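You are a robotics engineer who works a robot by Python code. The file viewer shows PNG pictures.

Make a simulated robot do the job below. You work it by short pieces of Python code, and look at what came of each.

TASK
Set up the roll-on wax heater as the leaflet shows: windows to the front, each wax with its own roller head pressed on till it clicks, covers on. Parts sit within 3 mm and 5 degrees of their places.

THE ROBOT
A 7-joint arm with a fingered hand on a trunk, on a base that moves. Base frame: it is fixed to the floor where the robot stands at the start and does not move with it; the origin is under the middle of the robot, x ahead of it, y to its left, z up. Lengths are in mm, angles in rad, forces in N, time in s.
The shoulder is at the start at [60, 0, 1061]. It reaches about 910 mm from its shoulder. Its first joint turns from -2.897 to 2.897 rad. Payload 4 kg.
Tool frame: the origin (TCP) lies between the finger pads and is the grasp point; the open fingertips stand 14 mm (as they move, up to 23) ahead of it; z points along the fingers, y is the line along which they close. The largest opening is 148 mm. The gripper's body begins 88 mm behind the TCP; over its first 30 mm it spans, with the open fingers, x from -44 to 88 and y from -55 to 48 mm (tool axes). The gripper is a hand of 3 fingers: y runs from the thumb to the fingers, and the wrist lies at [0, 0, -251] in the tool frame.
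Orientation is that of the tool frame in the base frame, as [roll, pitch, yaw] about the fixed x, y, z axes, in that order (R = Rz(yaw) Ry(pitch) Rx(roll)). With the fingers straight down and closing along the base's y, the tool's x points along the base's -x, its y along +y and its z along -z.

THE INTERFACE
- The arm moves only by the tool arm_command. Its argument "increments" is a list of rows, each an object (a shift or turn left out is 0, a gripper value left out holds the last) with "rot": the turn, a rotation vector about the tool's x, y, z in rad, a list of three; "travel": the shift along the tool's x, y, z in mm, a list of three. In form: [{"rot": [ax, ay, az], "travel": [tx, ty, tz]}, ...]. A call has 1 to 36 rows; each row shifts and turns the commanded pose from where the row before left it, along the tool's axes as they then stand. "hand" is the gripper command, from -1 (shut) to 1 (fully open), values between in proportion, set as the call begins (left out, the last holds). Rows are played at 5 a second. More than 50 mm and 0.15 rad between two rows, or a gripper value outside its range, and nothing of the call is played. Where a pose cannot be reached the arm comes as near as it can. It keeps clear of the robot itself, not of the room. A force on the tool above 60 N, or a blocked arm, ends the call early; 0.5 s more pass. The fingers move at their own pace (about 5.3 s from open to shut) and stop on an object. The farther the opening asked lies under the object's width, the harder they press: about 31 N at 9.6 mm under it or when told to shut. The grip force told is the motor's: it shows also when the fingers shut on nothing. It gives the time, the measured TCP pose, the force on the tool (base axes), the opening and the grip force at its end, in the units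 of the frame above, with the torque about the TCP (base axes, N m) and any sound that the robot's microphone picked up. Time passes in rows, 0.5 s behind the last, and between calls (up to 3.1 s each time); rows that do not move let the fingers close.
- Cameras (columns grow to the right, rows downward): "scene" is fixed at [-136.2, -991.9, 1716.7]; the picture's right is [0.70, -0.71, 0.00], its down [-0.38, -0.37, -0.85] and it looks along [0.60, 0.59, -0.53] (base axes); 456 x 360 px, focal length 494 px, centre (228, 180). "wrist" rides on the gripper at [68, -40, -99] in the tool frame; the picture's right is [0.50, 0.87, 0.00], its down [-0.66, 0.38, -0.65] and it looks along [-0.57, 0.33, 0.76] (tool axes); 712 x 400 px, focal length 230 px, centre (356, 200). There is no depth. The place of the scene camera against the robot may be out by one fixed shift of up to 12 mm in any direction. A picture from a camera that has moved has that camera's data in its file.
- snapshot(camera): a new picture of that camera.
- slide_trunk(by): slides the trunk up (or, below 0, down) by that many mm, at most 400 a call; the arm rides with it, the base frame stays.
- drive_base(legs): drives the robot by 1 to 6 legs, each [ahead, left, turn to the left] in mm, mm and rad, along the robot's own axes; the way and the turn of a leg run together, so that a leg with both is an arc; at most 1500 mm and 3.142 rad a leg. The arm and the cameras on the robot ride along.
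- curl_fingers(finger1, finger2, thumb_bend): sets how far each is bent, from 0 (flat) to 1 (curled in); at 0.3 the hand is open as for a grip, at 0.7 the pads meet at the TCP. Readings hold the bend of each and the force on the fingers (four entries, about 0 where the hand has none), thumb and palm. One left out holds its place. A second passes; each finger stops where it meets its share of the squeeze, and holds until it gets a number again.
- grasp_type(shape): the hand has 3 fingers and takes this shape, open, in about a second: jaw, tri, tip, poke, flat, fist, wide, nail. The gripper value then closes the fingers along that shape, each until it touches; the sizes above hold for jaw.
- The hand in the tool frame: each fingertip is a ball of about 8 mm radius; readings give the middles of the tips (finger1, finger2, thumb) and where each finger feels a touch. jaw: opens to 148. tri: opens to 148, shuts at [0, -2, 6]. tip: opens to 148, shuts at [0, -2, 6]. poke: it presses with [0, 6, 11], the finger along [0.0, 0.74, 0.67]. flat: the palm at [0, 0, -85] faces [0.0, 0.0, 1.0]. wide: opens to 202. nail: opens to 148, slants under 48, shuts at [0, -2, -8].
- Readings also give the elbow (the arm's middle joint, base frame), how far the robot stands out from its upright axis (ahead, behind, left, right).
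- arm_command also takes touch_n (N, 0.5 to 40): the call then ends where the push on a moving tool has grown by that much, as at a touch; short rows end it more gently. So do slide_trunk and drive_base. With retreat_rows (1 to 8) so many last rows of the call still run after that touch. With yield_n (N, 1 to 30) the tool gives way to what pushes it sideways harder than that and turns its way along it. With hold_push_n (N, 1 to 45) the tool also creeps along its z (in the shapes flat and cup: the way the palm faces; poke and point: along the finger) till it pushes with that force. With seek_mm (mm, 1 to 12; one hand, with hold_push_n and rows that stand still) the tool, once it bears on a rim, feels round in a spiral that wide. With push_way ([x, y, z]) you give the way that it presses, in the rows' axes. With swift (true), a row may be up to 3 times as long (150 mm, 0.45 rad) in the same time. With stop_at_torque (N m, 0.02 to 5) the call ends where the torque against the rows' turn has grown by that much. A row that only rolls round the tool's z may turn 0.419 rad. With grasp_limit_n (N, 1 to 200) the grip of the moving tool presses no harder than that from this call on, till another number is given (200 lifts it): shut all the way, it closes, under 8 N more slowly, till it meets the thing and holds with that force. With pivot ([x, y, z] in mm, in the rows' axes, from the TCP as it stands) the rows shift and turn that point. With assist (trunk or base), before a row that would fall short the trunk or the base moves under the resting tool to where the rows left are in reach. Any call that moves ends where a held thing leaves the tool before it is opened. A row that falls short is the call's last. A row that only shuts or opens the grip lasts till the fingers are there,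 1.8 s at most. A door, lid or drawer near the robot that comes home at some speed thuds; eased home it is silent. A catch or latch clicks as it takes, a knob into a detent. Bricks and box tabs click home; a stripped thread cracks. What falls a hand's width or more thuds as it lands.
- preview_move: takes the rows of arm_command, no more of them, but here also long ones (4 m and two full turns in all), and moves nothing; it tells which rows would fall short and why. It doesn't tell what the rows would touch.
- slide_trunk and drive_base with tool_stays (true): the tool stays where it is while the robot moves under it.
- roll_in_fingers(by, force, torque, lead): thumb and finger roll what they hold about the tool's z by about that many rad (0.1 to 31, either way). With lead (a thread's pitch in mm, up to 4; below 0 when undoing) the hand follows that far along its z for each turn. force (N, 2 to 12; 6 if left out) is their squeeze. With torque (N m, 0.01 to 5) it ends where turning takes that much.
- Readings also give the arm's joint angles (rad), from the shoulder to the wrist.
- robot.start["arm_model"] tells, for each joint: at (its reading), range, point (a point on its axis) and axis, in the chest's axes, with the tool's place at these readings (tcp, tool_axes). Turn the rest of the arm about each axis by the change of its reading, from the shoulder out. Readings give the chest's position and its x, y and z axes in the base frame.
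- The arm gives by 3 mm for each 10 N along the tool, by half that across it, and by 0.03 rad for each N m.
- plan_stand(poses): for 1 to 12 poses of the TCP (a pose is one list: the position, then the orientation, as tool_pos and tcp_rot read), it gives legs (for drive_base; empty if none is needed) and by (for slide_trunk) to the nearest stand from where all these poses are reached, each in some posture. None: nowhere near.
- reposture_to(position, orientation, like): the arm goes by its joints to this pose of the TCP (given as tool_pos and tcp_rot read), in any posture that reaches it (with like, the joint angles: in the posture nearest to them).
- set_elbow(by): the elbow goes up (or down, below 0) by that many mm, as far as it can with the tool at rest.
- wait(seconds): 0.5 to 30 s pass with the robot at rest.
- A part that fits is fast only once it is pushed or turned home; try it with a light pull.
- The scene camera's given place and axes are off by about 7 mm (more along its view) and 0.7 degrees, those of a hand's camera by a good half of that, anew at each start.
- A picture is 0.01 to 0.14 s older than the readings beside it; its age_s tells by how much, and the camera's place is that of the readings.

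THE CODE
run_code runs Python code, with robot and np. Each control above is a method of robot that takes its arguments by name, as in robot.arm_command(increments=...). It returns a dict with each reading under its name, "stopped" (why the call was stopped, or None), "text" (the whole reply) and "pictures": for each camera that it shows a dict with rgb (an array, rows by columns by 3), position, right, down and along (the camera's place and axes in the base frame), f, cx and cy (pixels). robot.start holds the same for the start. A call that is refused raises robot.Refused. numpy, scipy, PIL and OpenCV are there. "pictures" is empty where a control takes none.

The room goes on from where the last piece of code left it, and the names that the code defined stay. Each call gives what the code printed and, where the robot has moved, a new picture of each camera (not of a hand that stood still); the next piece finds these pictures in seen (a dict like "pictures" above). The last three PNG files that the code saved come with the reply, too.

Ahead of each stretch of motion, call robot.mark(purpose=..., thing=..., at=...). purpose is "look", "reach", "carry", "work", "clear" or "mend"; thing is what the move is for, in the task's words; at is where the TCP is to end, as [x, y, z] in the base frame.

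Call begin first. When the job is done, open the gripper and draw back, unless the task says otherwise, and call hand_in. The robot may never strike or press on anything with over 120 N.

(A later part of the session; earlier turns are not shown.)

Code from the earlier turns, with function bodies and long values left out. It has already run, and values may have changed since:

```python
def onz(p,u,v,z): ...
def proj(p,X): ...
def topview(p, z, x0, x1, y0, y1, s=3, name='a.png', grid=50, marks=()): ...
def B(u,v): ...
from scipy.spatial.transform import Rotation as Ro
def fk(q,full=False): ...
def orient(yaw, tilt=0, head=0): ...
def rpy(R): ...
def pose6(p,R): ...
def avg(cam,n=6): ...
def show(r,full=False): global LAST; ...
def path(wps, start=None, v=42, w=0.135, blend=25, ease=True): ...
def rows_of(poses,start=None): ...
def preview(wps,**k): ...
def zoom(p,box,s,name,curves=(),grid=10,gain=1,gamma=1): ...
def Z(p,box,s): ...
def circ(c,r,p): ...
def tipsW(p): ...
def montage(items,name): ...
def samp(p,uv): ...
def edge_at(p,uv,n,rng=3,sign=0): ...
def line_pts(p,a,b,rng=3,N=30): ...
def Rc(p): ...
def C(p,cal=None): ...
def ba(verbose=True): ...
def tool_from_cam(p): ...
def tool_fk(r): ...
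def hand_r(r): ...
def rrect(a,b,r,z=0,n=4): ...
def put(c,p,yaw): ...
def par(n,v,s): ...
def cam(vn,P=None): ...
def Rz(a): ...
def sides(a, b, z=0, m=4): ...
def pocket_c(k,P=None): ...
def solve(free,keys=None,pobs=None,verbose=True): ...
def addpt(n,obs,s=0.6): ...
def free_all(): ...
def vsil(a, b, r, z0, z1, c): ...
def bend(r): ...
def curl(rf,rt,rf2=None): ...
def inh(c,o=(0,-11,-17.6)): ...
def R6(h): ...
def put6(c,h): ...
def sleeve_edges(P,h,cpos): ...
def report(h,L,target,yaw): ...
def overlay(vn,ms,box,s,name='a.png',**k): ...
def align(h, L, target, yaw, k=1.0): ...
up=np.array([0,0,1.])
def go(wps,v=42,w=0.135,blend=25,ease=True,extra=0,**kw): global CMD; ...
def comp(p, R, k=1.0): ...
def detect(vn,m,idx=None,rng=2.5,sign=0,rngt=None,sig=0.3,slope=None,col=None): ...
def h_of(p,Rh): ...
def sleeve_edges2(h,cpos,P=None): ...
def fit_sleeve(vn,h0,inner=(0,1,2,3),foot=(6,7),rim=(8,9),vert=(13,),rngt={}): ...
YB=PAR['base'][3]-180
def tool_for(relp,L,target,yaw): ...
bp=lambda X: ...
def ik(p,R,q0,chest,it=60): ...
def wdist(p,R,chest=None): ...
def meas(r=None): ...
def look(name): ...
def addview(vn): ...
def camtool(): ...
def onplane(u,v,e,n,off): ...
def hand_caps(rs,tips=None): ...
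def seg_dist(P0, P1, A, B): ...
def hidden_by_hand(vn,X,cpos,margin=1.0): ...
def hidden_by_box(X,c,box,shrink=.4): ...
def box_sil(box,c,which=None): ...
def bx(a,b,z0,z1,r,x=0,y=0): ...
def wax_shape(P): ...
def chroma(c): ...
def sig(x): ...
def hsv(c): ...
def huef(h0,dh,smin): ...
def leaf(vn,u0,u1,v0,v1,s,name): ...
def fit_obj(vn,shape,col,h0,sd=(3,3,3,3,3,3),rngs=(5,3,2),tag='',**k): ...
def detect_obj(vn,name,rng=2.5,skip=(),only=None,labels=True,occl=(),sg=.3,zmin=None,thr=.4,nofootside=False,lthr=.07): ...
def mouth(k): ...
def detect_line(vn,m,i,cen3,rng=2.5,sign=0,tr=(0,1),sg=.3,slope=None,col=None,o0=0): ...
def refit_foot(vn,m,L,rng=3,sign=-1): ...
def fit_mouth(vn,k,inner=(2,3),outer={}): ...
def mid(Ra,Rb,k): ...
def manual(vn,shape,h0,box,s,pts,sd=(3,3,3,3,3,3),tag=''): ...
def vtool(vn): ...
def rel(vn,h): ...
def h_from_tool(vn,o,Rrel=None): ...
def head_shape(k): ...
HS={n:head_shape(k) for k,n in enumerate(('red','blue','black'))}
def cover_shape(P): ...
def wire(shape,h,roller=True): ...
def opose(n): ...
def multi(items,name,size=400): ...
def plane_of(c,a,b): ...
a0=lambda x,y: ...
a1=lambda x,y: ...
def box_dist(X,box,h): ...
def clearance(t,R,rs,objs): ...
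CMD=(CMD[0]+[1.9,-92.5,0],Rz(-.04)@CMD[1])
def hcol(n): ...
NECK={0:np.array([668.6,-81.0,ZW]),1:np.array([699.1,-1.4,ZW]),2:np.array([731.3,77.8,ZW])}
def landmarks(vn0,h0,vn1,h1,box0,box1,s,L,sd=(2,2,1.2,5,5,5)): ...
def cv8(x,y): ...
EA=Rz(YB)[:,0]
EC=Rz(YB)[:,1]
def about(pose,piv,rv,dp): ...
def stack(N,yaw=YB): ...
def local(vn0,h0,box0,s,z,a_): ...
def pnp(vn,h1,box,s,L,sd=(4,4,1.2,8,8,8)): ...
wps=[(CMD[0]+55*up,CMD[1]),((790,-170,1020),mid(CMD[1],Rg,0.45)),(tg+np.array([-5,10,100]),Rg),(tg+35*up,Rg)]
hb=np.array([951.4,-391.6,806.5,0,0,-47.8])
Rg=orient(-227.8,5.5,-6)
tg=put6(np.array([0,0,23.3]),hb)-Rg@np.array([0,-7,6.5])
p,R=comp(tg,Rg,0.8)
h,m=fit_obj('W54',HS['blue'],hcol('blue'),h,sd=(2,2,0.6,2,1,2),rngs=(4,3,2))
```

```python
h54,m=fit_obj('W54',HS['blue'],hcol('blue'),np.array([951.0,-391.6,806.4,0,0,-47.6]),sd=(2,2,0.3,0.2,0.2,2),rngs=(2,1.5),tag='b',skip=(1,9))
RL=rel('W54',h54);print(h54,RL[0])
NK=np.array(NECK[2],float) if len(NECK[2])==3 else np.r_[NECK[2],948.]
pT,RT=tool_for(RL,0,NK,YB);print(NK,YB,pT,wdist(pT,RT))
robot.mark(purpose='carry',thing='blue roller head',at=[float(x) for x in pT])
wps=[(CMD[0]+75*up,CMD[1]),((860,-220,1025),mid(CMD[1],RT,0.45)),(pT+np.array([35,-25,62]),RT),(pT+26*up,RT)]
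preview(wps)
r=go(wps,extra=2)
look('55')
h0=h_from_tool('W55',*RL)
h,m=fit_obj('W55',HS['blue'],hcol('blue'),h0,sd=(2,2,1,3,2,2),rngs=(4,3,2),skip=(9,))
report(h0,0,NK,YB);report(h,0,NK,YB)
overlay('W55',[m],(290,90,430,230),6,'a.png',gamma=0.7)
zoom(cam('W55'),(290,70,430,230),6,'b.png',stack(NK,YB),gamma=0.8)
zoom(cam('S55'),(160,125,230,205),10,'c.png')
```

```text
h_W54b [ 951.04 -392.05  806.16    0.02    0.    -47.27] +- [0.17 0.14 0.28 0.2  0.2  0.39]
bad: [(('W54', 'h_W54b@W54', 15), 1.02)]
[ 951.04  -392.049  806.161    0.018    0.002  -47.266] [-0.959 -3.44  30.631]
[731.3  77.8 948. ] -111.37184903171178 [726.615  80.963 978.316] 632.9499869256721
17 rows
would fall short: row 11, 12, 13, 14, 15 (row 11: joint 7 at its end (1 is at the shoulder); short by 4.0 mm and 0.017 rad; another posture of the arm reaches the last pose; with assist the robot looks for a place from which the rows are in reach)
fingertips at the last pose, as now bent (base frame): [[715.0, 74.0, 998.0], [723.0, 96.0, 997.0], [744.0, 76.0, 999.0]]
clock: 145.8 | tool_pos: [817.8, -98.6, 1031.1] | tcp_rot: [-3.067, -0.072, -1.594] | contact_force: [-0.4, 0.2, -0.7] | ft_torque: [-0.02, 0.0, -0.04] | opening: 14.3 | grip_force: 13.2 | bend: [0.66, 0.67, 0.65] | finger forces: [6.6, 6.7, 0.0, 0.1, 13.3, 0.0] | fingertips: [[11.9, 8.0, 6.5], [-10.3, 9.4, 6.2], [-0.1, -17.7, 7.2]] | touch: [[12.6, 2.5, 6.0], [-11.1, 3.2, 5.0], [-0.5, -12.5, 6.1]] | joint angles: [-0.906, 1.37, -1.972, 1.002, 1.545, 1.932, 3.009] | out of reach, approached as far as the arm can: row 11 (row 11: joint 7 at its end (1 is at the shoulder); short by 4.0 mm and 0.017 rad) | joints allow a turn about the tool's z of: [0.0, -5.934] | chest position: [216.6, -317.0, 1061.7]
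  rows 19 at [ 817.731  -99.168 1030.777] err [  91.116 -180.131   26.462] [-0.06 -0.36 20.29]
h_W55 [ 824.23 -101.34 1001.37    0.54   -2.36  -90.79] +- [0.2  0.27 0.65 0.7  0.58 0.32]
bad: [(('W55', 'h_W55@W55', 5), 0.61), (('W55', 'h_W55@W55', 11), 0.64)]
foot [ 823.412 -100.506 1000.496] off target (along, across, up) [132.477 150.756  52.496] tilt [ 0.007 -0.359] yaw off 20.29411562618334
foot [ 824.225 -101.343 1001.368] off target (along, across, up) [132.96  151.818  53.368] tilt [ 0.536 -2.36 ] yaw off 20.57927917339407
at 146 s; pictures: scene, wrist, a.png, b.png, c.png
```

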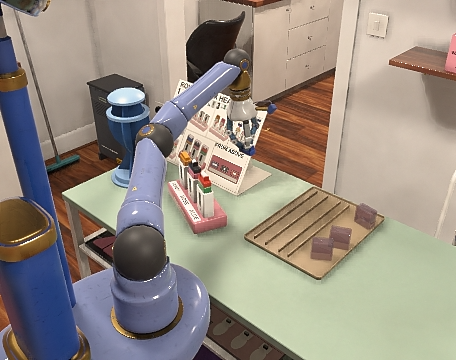

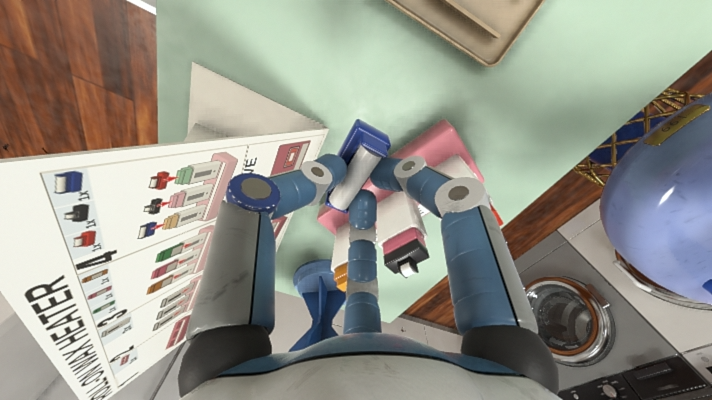

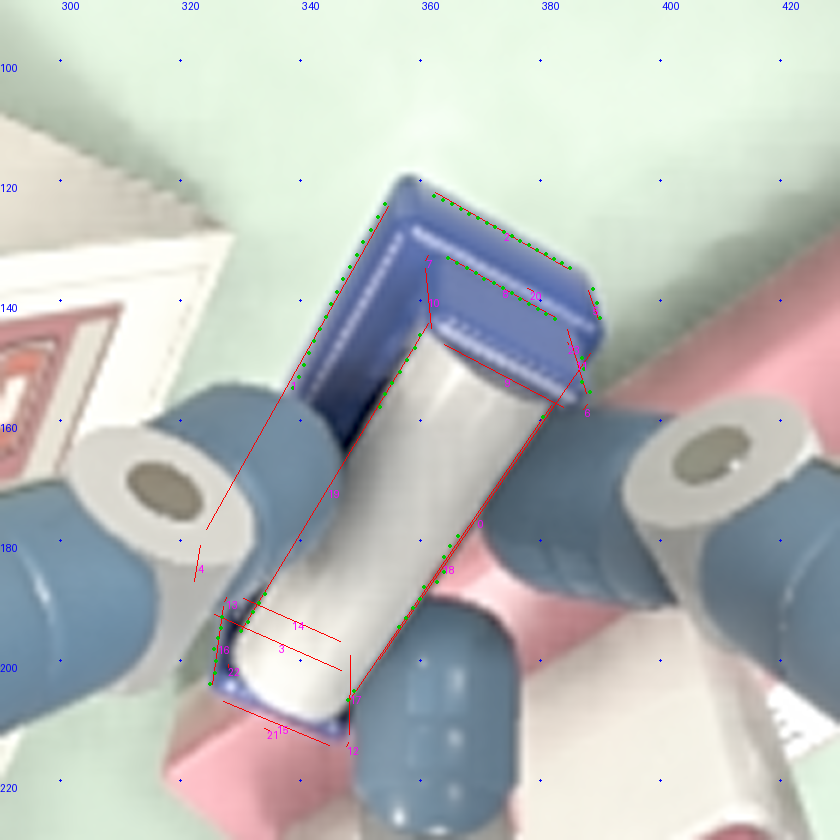

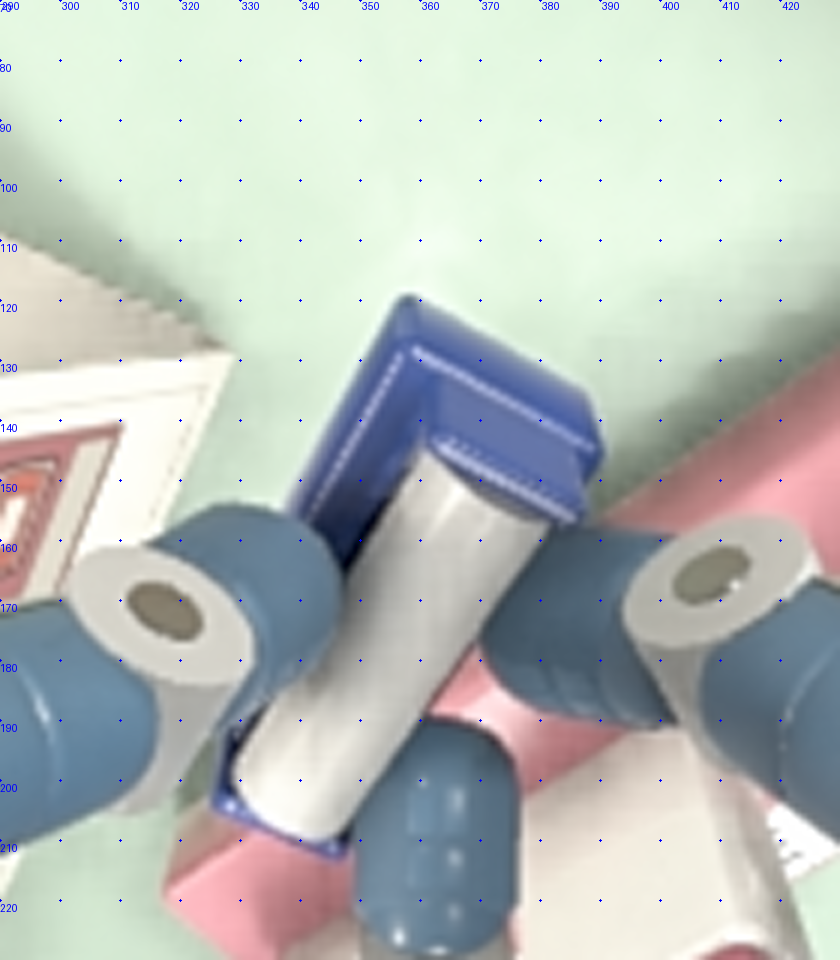

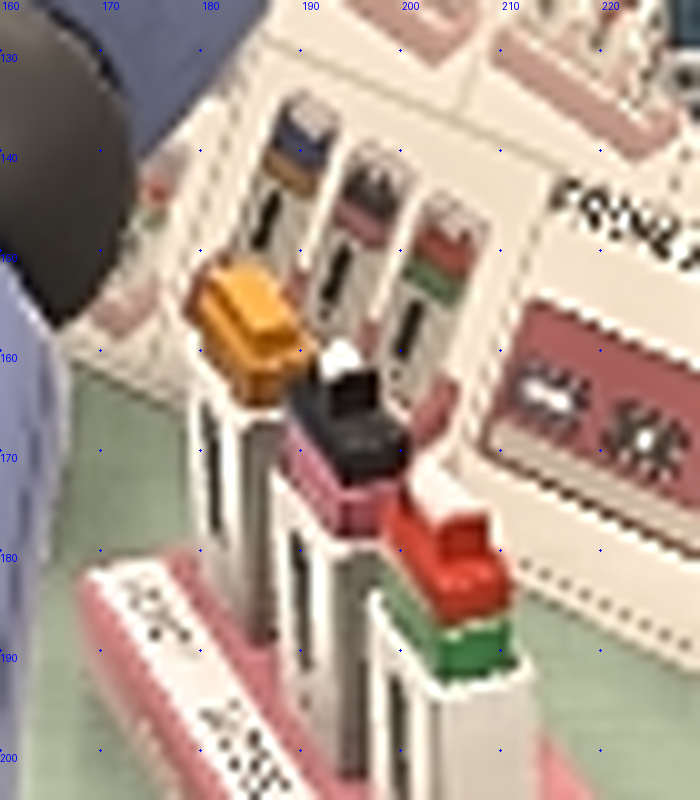

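```python
print(r['text'])
CMD=meas()
am=robot.start['arm_model'];print(am)
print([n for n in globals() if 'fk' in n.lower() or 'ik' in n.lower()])
```

```text
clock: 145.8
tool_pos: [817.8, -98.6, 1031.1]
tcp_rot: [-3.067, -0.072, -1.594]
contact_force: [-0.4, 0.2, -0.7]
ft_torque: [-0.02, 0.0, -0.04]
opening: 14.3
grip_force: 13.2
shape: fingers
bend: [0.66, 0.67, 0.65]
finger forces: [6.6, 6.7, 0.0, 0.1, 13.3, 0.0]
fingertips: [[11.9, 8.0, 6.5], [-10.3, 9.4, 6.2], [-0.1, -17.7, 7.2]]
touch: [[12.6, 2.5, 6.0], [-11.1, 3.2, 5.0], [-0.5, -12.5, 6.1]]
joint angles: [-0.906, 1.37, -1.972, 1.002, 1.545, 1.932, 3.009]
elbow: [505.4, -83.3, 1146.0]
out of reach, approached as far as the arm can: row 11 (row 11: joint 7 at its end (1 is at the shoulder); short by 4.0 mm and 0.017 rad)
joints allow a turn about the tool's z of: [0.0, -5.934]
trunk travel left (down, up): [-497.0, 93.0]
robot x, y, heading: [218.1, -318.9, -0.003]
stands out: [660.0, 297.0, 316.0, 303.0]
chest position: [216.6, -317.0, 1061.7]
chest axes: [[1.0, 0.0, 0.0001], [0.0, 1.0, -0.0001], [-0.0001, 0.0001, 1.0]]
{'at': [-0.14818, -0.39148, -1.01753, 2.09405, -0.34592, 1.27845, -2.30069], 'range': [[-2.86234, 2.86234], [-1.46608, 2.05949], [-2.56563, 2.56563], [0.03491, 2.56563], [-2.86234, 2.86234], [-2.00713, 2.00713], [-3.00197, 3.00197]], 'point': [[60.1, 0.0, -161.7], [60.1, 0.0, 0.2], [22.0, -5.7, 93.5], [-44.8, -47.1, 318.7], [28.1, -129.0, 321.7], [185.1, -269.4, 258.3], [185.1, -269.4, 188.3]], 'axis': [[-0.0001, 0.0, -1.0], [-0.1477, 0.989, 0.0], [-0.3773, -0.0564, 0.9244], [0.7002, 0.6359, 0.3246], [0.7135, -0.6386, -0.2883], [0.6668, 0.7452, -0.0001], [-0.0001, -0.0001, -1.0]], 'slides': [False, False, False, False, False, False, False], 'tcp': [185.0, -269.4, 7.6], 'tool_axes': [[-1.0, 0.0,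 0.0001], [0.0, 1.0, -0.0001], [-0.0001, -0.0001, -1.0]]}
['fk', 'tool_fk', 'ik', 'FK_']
at 146 s; pictures: none, as the robot has not moved
```

```python
preview([(pT+np.array([35,-25,52]),RT),(pT+26*up,RT),(pT-4*up,RT)])
pT2,RT2=tool_for(RL,0,NK,YB+180)
print(pT2,wdist(pT2,RT2))
```

```text
8 rows
would fall short: row 1, 2, 3, 4, 5 (row 1: joint 7 at its end (1 is at the shoulder); short by 14.0 mm and 0.035 rad; another posture of the arm reaches the last pose; with assist the robot looks for a place from which the rows are in reach)
fingertips at the last pose, as now bent (base frame): [[715.0, 71.0, 970.0], [723.0, 93.0, 968.0], [744.0, 73.0, 971.0]]
[735.985  74.637 978.316] 619.0880962907966
at 146 s; pictures: scene, wrist
```

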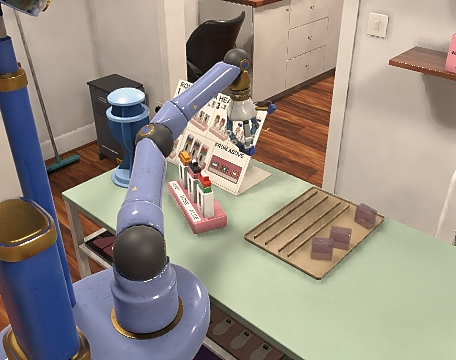

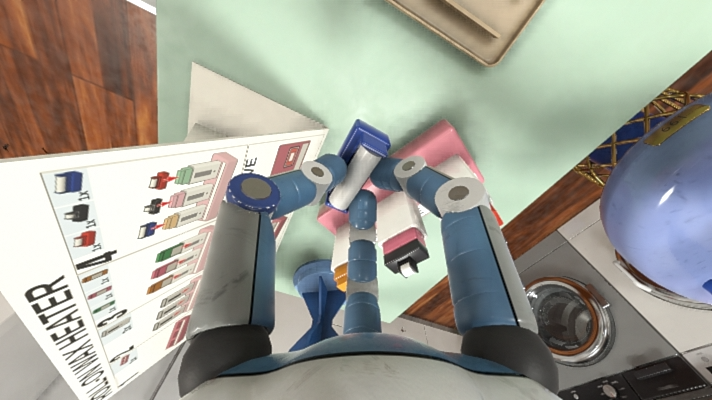

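```python
YH=YB+180
pT,RT=tool_for(RL,0,NK,YH)
rv=Ro.from_matrix(RT@CMD[1].T).as_rotvec();print(np.degrees(rv))
assert rv[2]>0
wps=[((775,20,1032),mid(CMD[1],RT,0.62)),(pT+np.array([8,-8,44]),mid(CMD[1],RT,0.95)),(pT+24*up,RT)]
rows=rows_of(path(wps,w=0.145));t=robot.preview_move(increments=rows)['text'];print(len(rows),t)
if 'every row is in reach' in t:
    robot.mark(purpose='mend',thing='blue roller head',at=[float(x) for x in pT+24*up])
    r=go(wps,w=0.145,extra=1)
    look('56')
    h0=h_from_tool('W56',*RL)
    h,m=fit_obj('W56',HS['blue'],hcol('blue'),h0,sd=(2,2,1,3,2,2),rngs=(4,3,2),skip=(9,))
    report(h0,0,NK,YH);report(h,0,NK,YH)
    overlay('W56',[m],(290,90,430,230),6,'a.png',gamma=0.7)
    zoom(cam('W56'),(290,70,430,230),6,'b.png',stack(NK,YB),gamma=0.8)
    zoom(cam('S56'),(160,125,230,205),10,'c.png')
```

```text
[ -0.502   0.08  159.705]
21 every row is in reach
fingertips at the last pose, as now bent (base frame): [[748.0, 82.0, 998.0], [740.0, 61.0, 996.0], [719.0, 81.0, 999.0]]
clock: 150.5 | tool_pos: [736.9, 73.4, 1003.1] | tcp_rot: [-3.066, -0.07, 1.193] | contact_force: [-0.4, 0.2, 0.6] | ft_torque: [0.02, -0.01, 0.01] | opening: 14.3 | grip_force: 12.7 | bend: [0.66, 0.67, 0.65] | finger forces: [6.6, 6.7, 0.1, 0.0, 13.2, 0.1] | fingertips: [[11.9, 8.0, 6.5], [-10.3, 9.4, 6.2], [-0.1, -17.7, 7.2]] | touch: [[11.9, 2.7, 5.5], [-10.5, 3.5, 5.4], [0.0, -13.2, 6.4]] | joint angles: [-1.121, 1.166, -1.435, 0.894, 1.272, 1.744, 0.616] | joints allow a turn about the tool's z of: [2.269, -3.665] | chest position: [216.8, -316.8, 1061.3]
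  rows 22 at [ 736.61    73.255 1003.117] err [ 0.625 -1.382  0.801] [0.08 0.4  0.01]
h_W56 [731.27  76.78 972.45  -0.31   2.85  69.37] +- [0.18 0.29 0.72 0.92 0.55 0.35]
bad: [(('W56', 'h_W56@W56', 5), 0.74), (('W56', 'h_W56@W56', 10), 0.63)]
foot [731.713  76.461 972.839] off target (along, across, up) [-1.096 -0.873 24.839] tilt [0.082 0.399] yaw off 0.010217026151039477
foot [731.275  76.775 972.45 ] off target (along, across, up) [-0.963 -0.35  24.45 ] tilt [-0.305  2.846] yaw off 0.7385897820360015
at 151 s; pictures: scene, wrist, a.png, b.png, c.png
```

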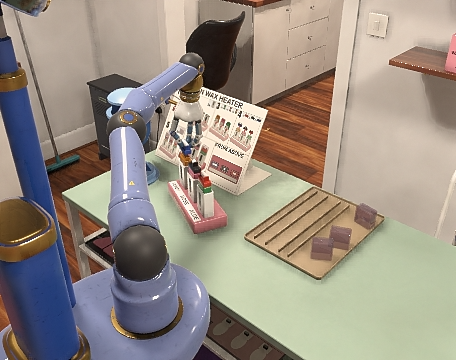

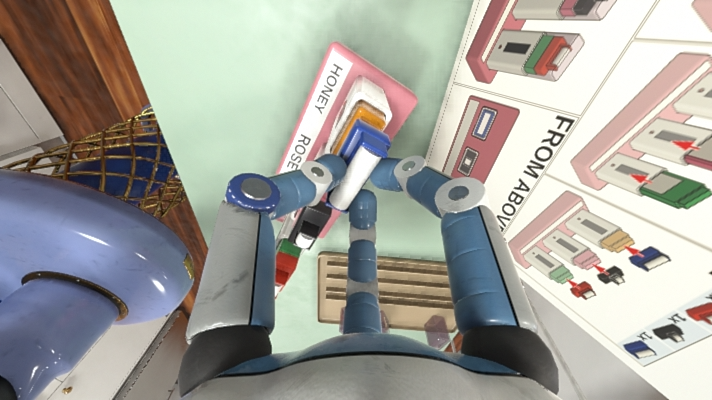

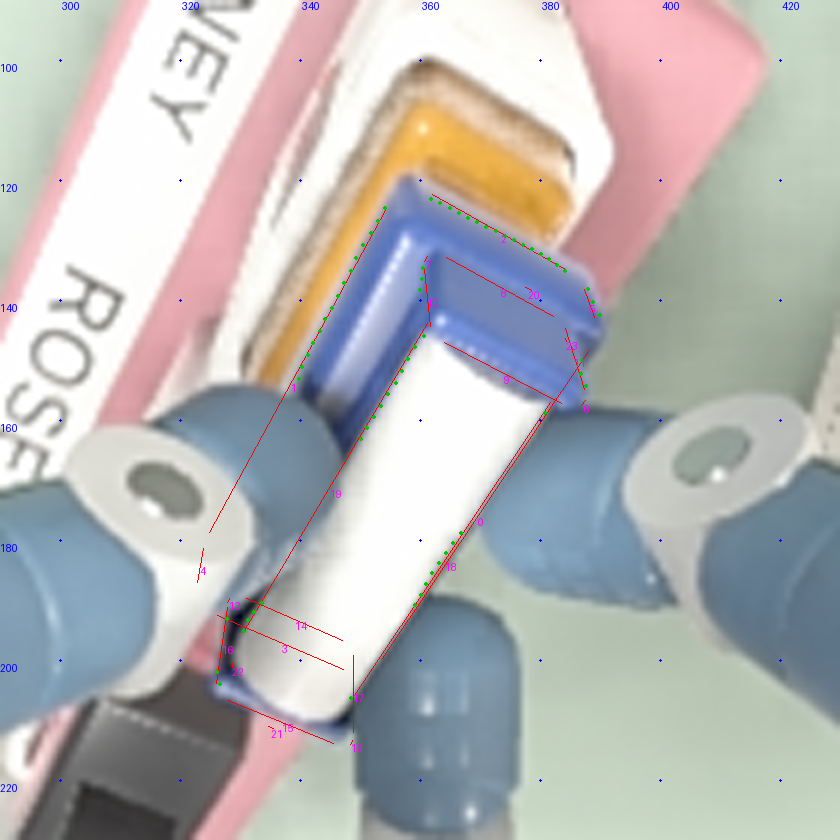

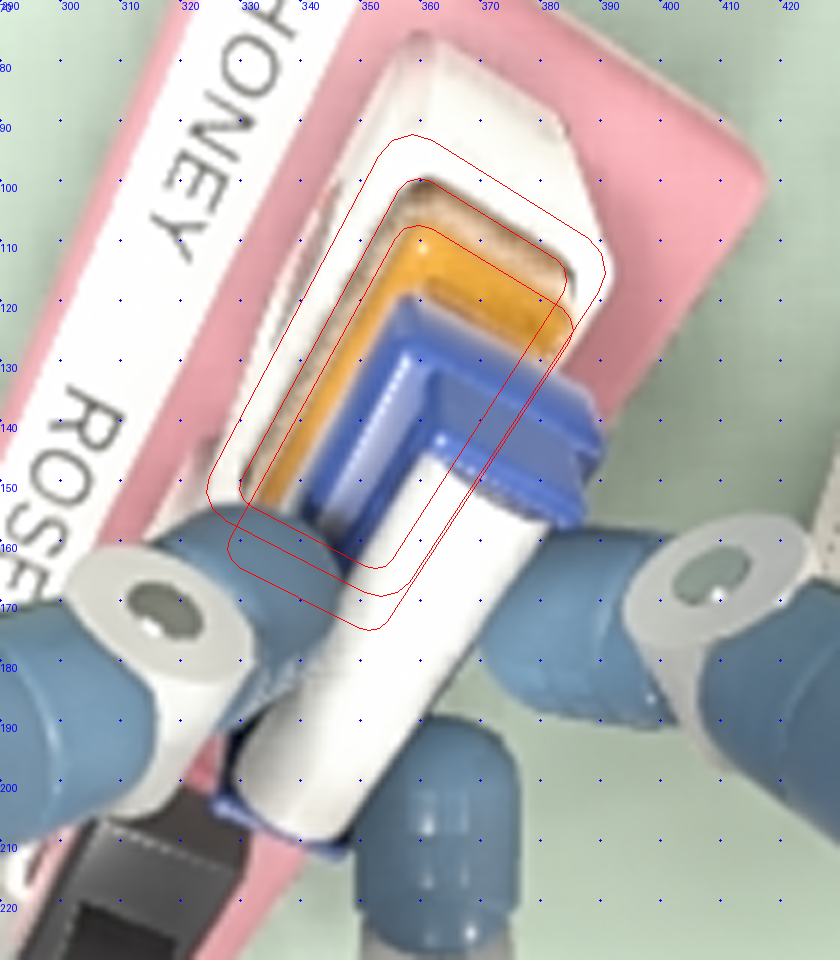

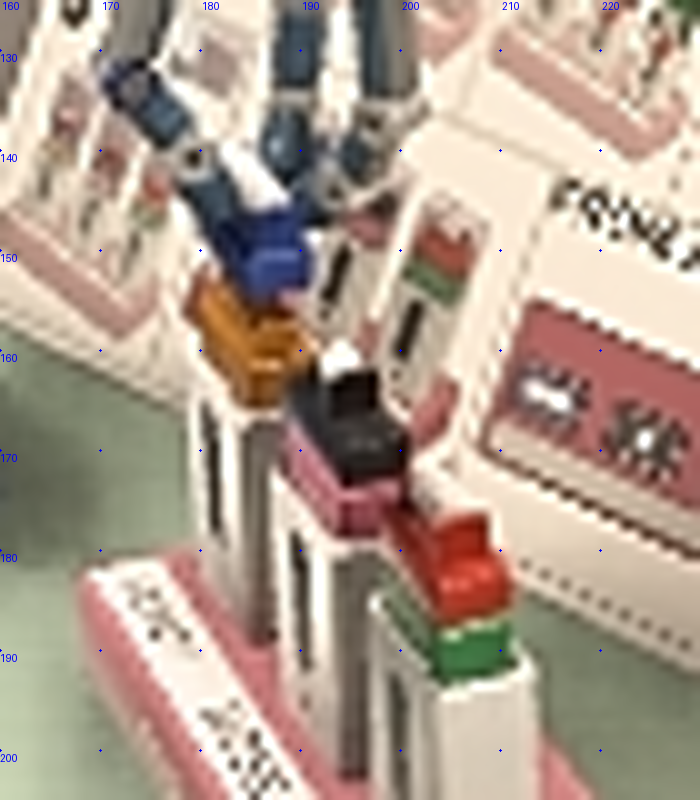

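```python
robot.mark(purpose='carry',thing='blue roller head',at=[float(x) for x in pT])
hh=h0.copy();hh[:2]=(h0[:2]+h[:2])/2;hh[5]+=0.3
NK=NK-0.4*EA+0.2*EC
p,R=align(hh,0,NK+12.5*up,YH)
r=go([(p,R)],v=5,blend=0,ease=False,extra=1)
look('57')
h0=h_from_tool('W57',*RL)
h,m=fit_obj('W57',HS['blue'],hcol('blue'),h0,sd=(2,2,.3,1,.3,2),rngs=(3,2),skip=(9,))
report(h0,0,NK,YH);report(h,0,NK,YH)
overlay('W57',[m],(290,90,430,230),6,'a.png',gamma=0.7)
zoom(cam('W57'),(310,80,410,180),9,'b.png',stack(NK,YB),gamma=0.8)
zoom(cam('W57'),(310,80,410,180),9,'c.png',gamma=0.8)
```

```text
clock: 151.5 | tool_pos: [735.8, 75.9, 990.4] | tcp_rot: [-3.076, -0.074, 1.189] | contact_force: [0.5, 1.0, -0.4] | ft_torque: [-0.02, -0.01, 0.02] | opening: 14.3 | grip_force: 13.8 | bend: [0.66, 0.67, 0.65] | finger forces: [6.6, 6.7, 0.1, 0.1, 13.3, 0.0] | fingertips: [[11.9, 8.0, 6.5], [-10.3, 9.4, 6.2], [-0.1, -17.7, 7.2]] | touch: [[12.3, 2.9, 6.1], [-11.0, 2.9, 6.0], [0.1, -13.2, 6.4]] | joint angles: [-1.145, 1.19, -1.461, 0.937, 1.299, 1.723, 0.595] | joints allow a turn about the tool's z of: [2.269, -3.665] | chest position: [216.9, -316.9, 1061.3]
  rows 4 at [735.919  75.848 990.765] err [ 0.012 -0.289  0.755] [0.11 0.24 0.14]
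h_W57 [731.48  79.58 960.53   0.29   0.26  69.44] +- [0.12 0.21 0.29 0.74 0.27 0.29]
bad: [(('W57', 'h_W57@W57', 1), 0.8), (('W57', 'h_W57@W57', 11), 0.99)]
foot [731.327  79.041 960.438] off target (along, across, up) [ 0.765  0.627 12.438] tilt [ 0.029 -0.158] yaw off -0.17003463272340014
foot [731.483  79.584 960.534] off target (along, across, up) [ 1.328  0.679 12.534] tilt [0.293 0.256] yaw off 0.8093210582383534
at 152 s; pictures: scene, wrist, a.png, b.png, c.png
```

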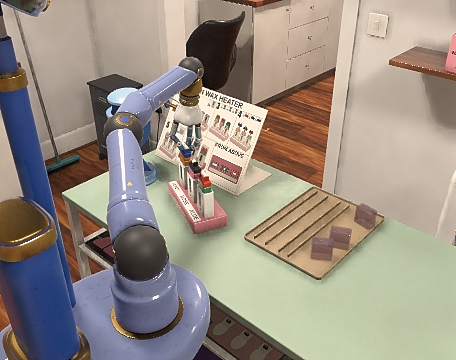

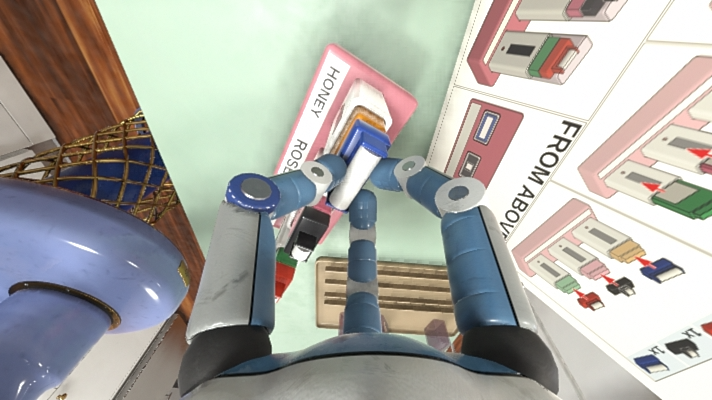

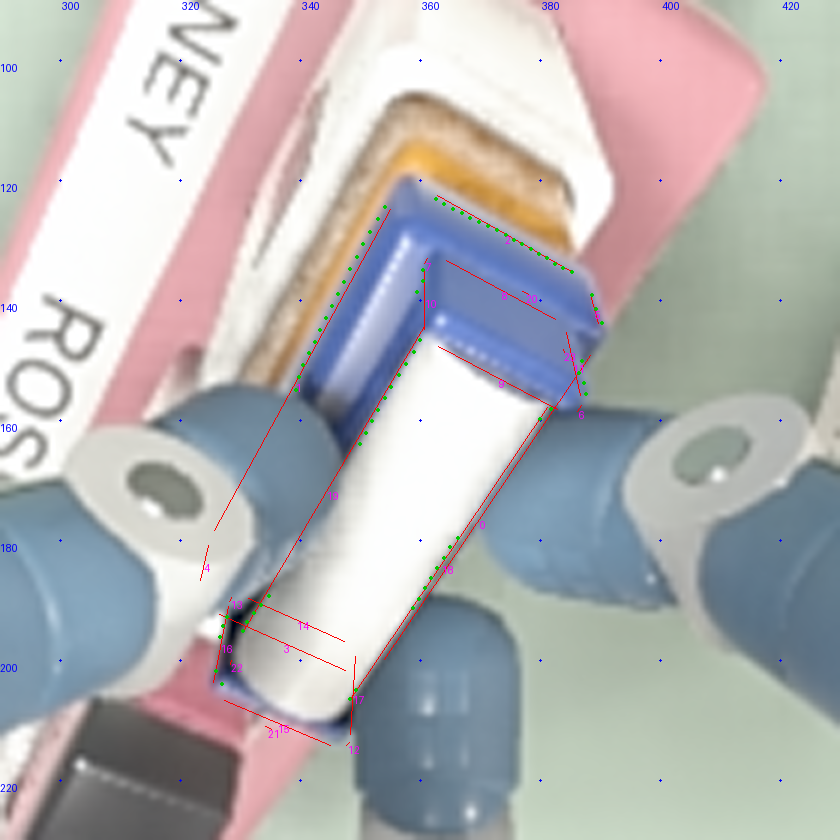

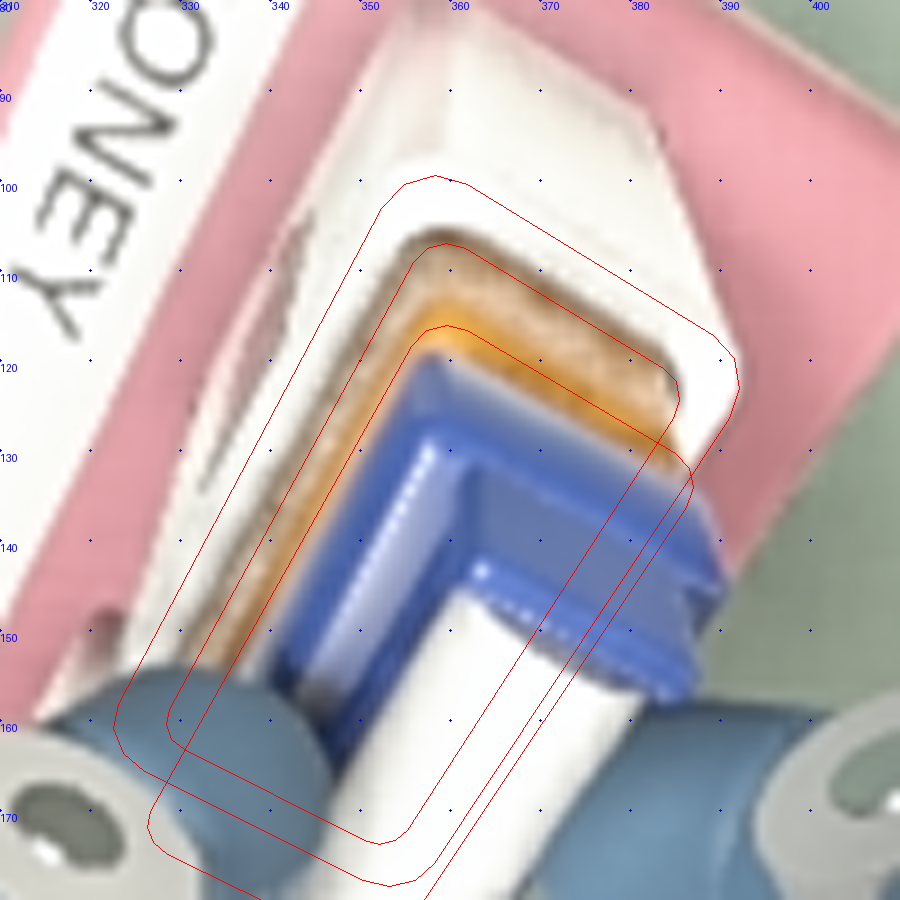

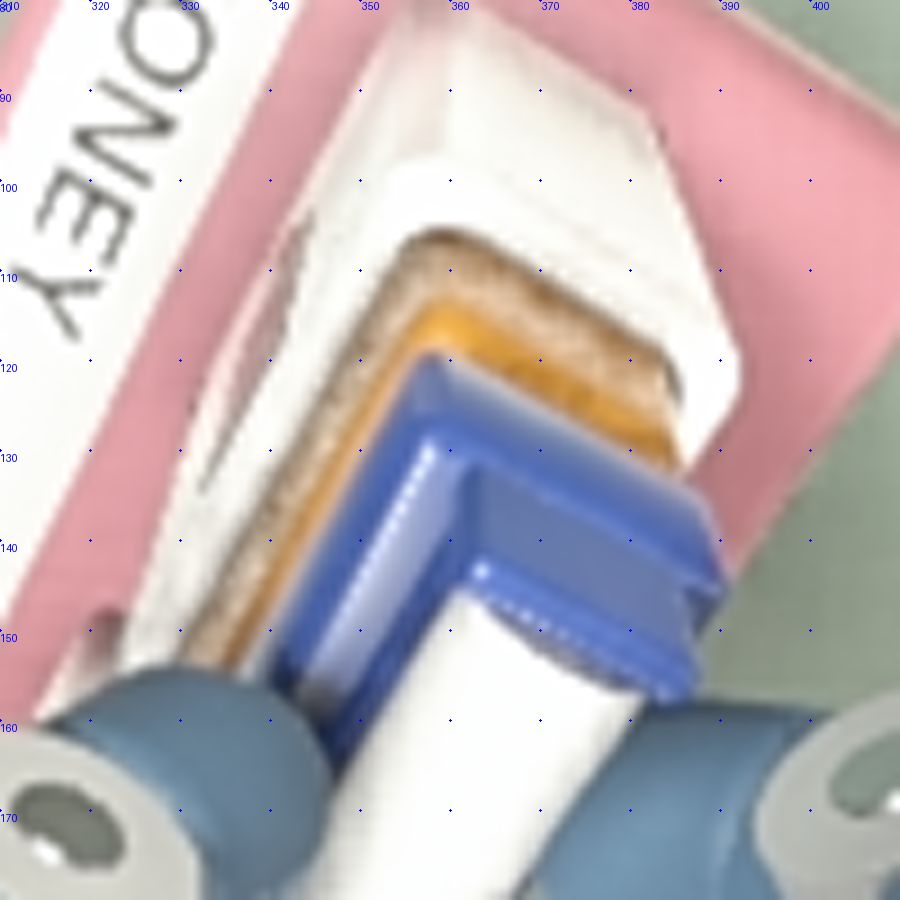

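```python
robot.mark(purpose='work',thing='blue roller head',at=[float(x) for x in CMD[0]-12*up])
r=go([(CMD[0]-7.5*up,CMD[1])],v=1.5,blend=0,ease=False,extra=2)
print(r['mean force'])
look('58')
zoom(cam('W58'),(300,80,410,220),7,'a.png',gamma=0.8)
zoom(cam('S58'),(160,125,230,205),10,'c.png')
```

```text
clock: 153.1 | tool_pos: [735.7, 76.0, 983.7] | tcp_rot: [-3.078, -0.076, 1.189] | contact_force: [0.0, -0.4, 0.2] | mean force: [0.04, -0.57, -0.35] | ft_torque: [0.01, 0.03, 0.01] | opening: 14.3 | grip_force: 13.2 | bend: [0.66, 0.67, 0.65] | finger forces: [6.7, 7.0, 0.1, 0.0, 13.3, 0.0] | fingertips: [[11.9, 8.0, 6.5], [-10.3, 9.4, 6.2], [-0.1, -17.7, 7.2]] | touch: [[12.2, 2.9, 5.9], [-11.2, 2.7, 5.9], [0.3, -12.9, 6.4]] | joint angles: [-1.154, 1.197, -1.454, 0.956, 1.299, 1.707, 0.586] | joints allow a turn about the tool's z of: [2.443, -3.665] | chest position: [216.7, -316.9, 1061.3]
  rows 7 at [735.776  74.963 983.791] err [-0.13  -1.174  1.282] [0.21 0.17 0.15]
[0.04, -0.57, -0.35]
at 153 s; pictures: scene, wrist, a.png, c.png
```

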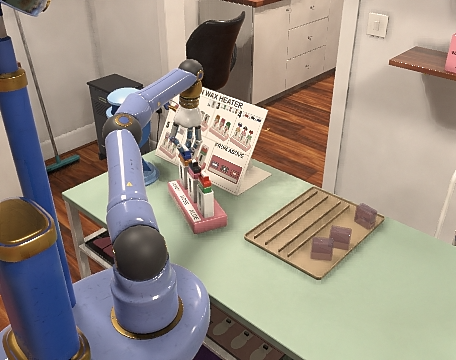

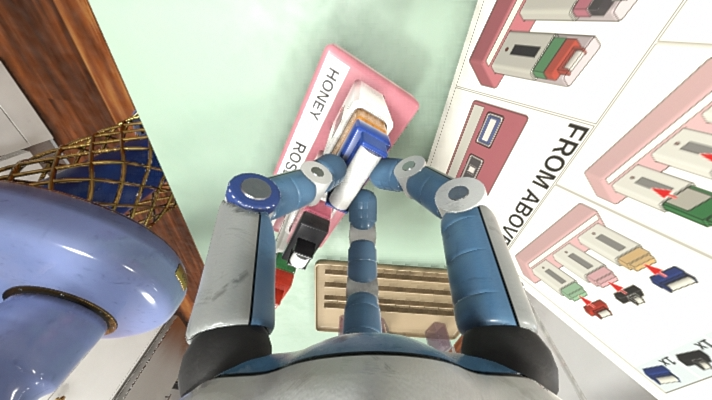

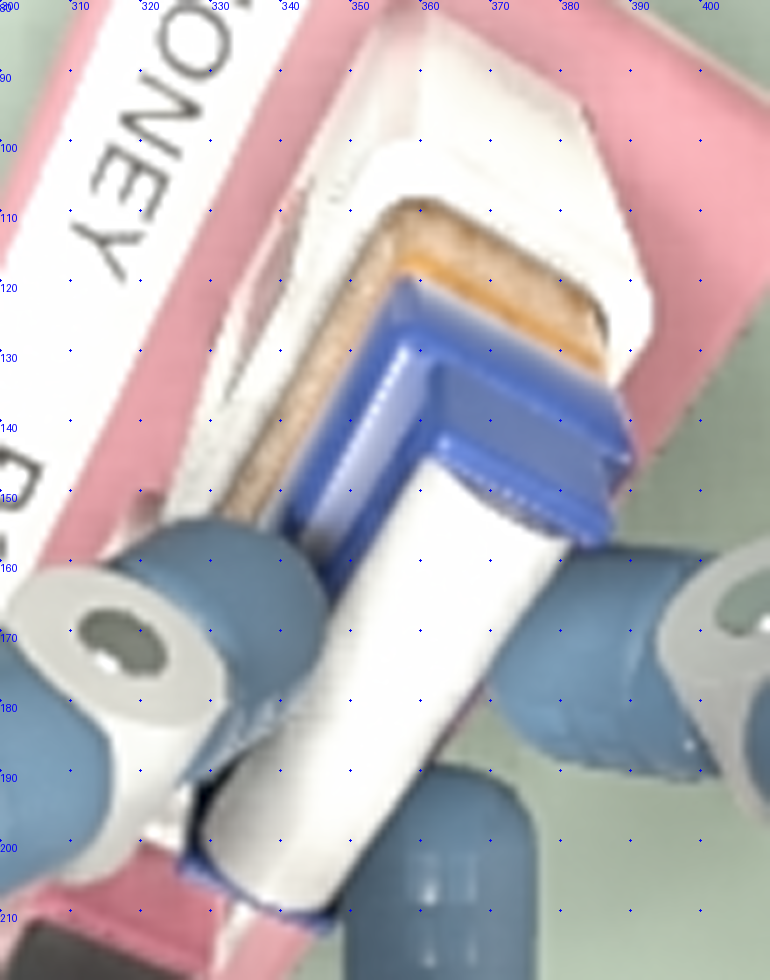

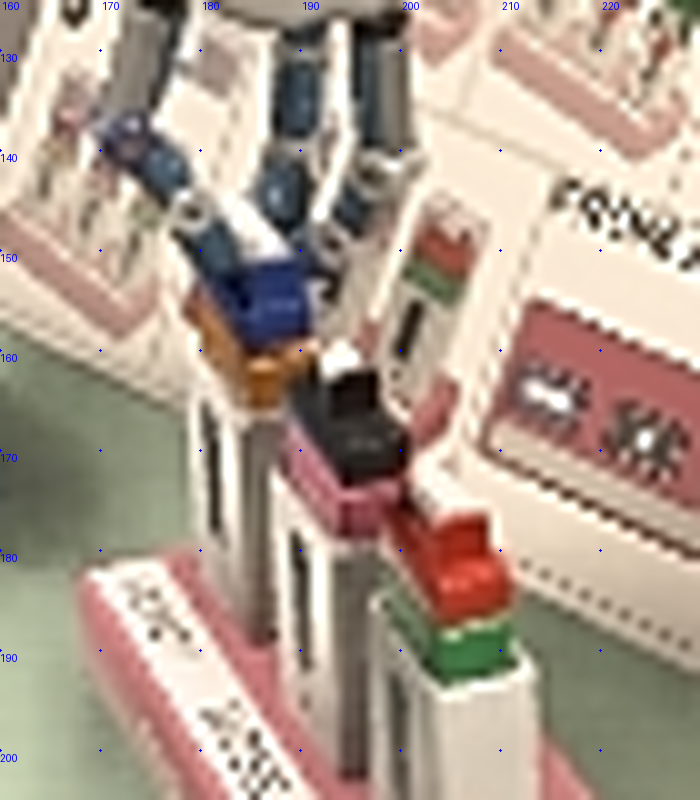

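```python
r=go([(CMD[0]-7*up,CMD[1])],v=1.8,blend=0,ease=False,extra=2)
print(r['mean force'],r.get('heard'))
look('59')
zoom(cam('W59'),(300,80,410,220),7,'a.png',gamma=0.8)
zoom(cam('S59'),(160,125,230,205),10,'c.png')
```

```text
clock: 154.3 | tool_pos: [735.3, 75.3, 979.5] | tcp_rot: [-3.08, -0.075, 1.189] | contact_force: [1.0, 0.4, 5.9] | mean force: [0.5, -0.03, 6.47] | ft_torque: [-0.09, -0.03, -0.01] | opening: 14.0 | grip_force: 15.7 | bend: [0.66, 0.67, 0.65] | finger forces: [6.7, 10.4, 0.0, 0.1, 14.4, 0.1] | fingertips: [[11.9, 8.0, 6.5], [-10.3, 9.4, 6.2], [-0.1, -17.7, 7.2]] | touch: [[12.6, 2.5, 5.5], [-10.8, 4.0, 8.8], [0.0, -12.7, 5.6]] | joint angles: [-1.159, 1.201, -1.45, 0.97, 1.297, 1.696, 0.581] | joints allow a turn about the tool's z of: [2.443, -3.665] | chest position: [216.4, -317.1, 1061.4] | heard: snap
  rows 6 at [734.646  74.603 979.429] err [-1.261 -1.535  3.919] [ 0.18 -0.    0.09]
[0.5, -0.03, 6.47] snap
at 154 s; pictures: scene, wrist, a.png, c.png
```

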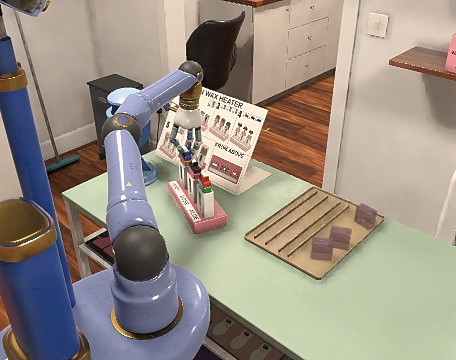

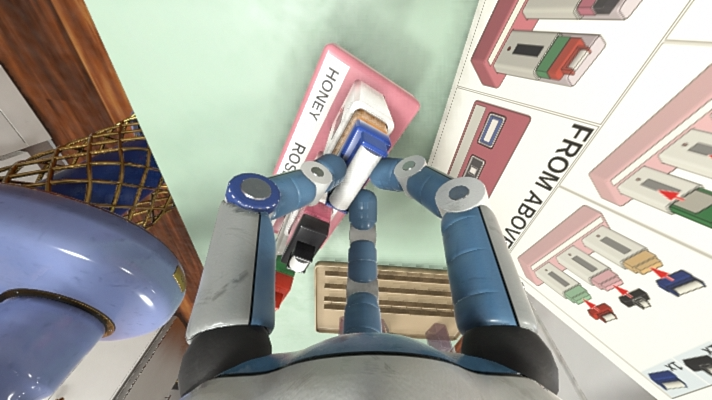

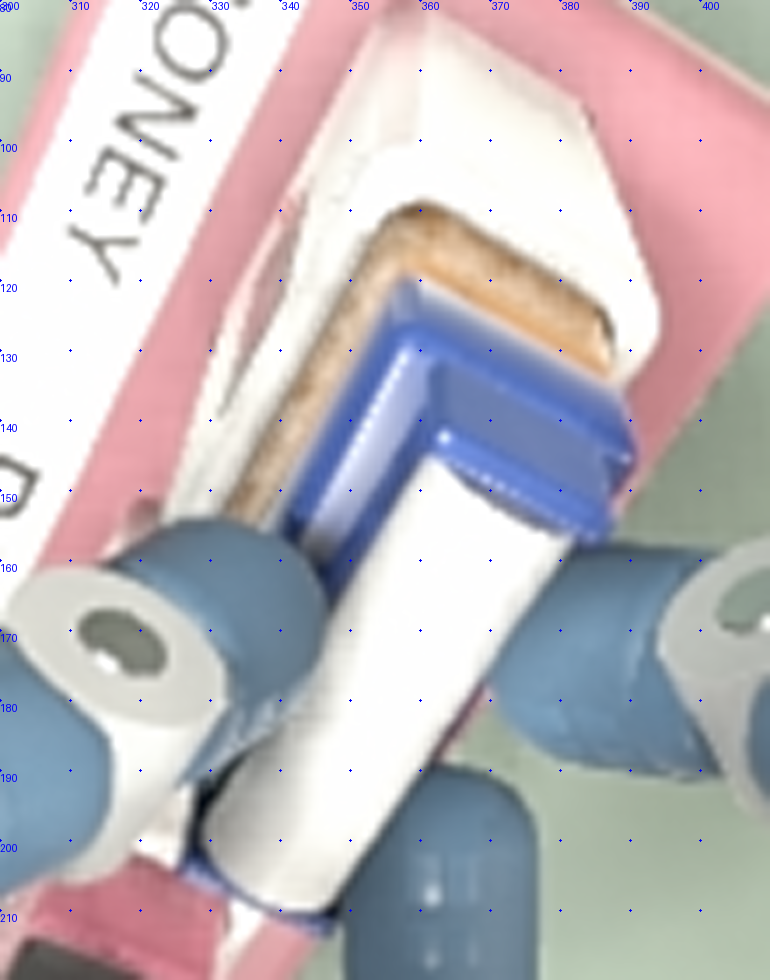

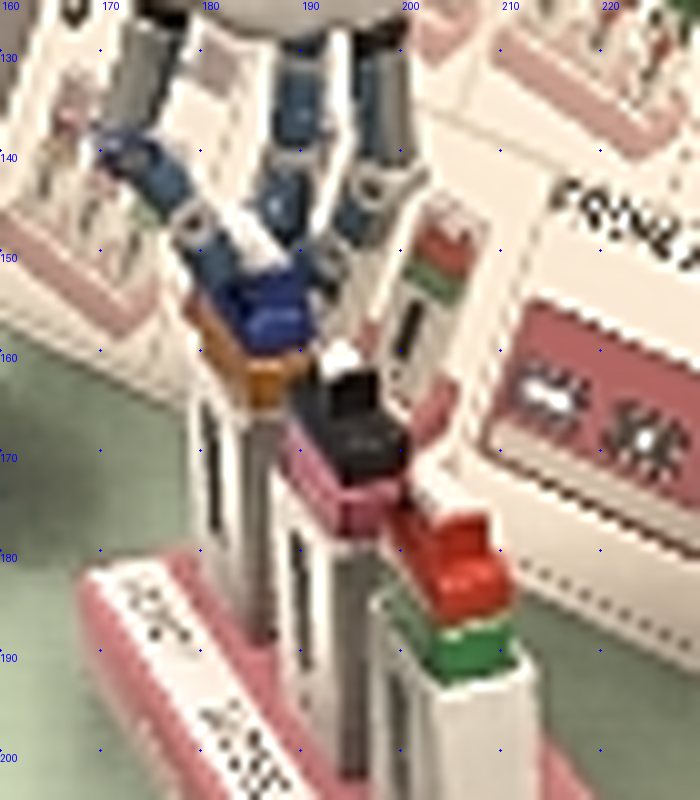

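```python
r=go([(CMD[0]+7.5*up,CMD[1])],v=2.5,blend=0,ease=False,extra=2)
print(r['mean force'],r.get('heard'))
look('60')
zoom(cam('W60'),(300,80,410,220),7,'a.png',gamma=0.8)
zoom(cam('S60'),(160,125,230,205),10,'c.png')
```

```text
clock: 155.4 | tool_pos: [736.7, 75.8, 983.4] | tcp_rot: [-3.077, -0.076, 1.191] | contact_force: [-0.5, -1.0, -0.4] | mean force: [-0.26, -0.26, -1.61] | ft_torque: [0.01, -0.01, -0.02] | opening: 14.1 | grip_force: 12.8 | bend: [0.66, 0.67, 0.65] | finger forces: [6.7, 6.8, 0.0, 0.0, 13.4, 0.0] | fingertips: [[11.9, 8.0, 6.5], [-10.3, 9.4, 6.2], [-0.1, -17.7, 7.2]] | touch: [[12.3, 3.1, 5.5], [-10.7, 3.5, 6.2], [-0.1, -12.8, 5.7]] | joint angles: [-1.154, 1.194, -1.449, 0.955, 1.292, 1.703, 0.588] | joints allow a turn about the tool's z of: [2.269, -3.665] | chest position: [216.8, -316.8, 1061.3]
  rows 5 at [736.237  75.316 983.705] err [ 0.33  -0.821  0.695] [0.17 0.15 0.15]
[-0.26, -0.26, -1.61] None
at 155 s; pictures: scene, wrist, a.png, c.png
```

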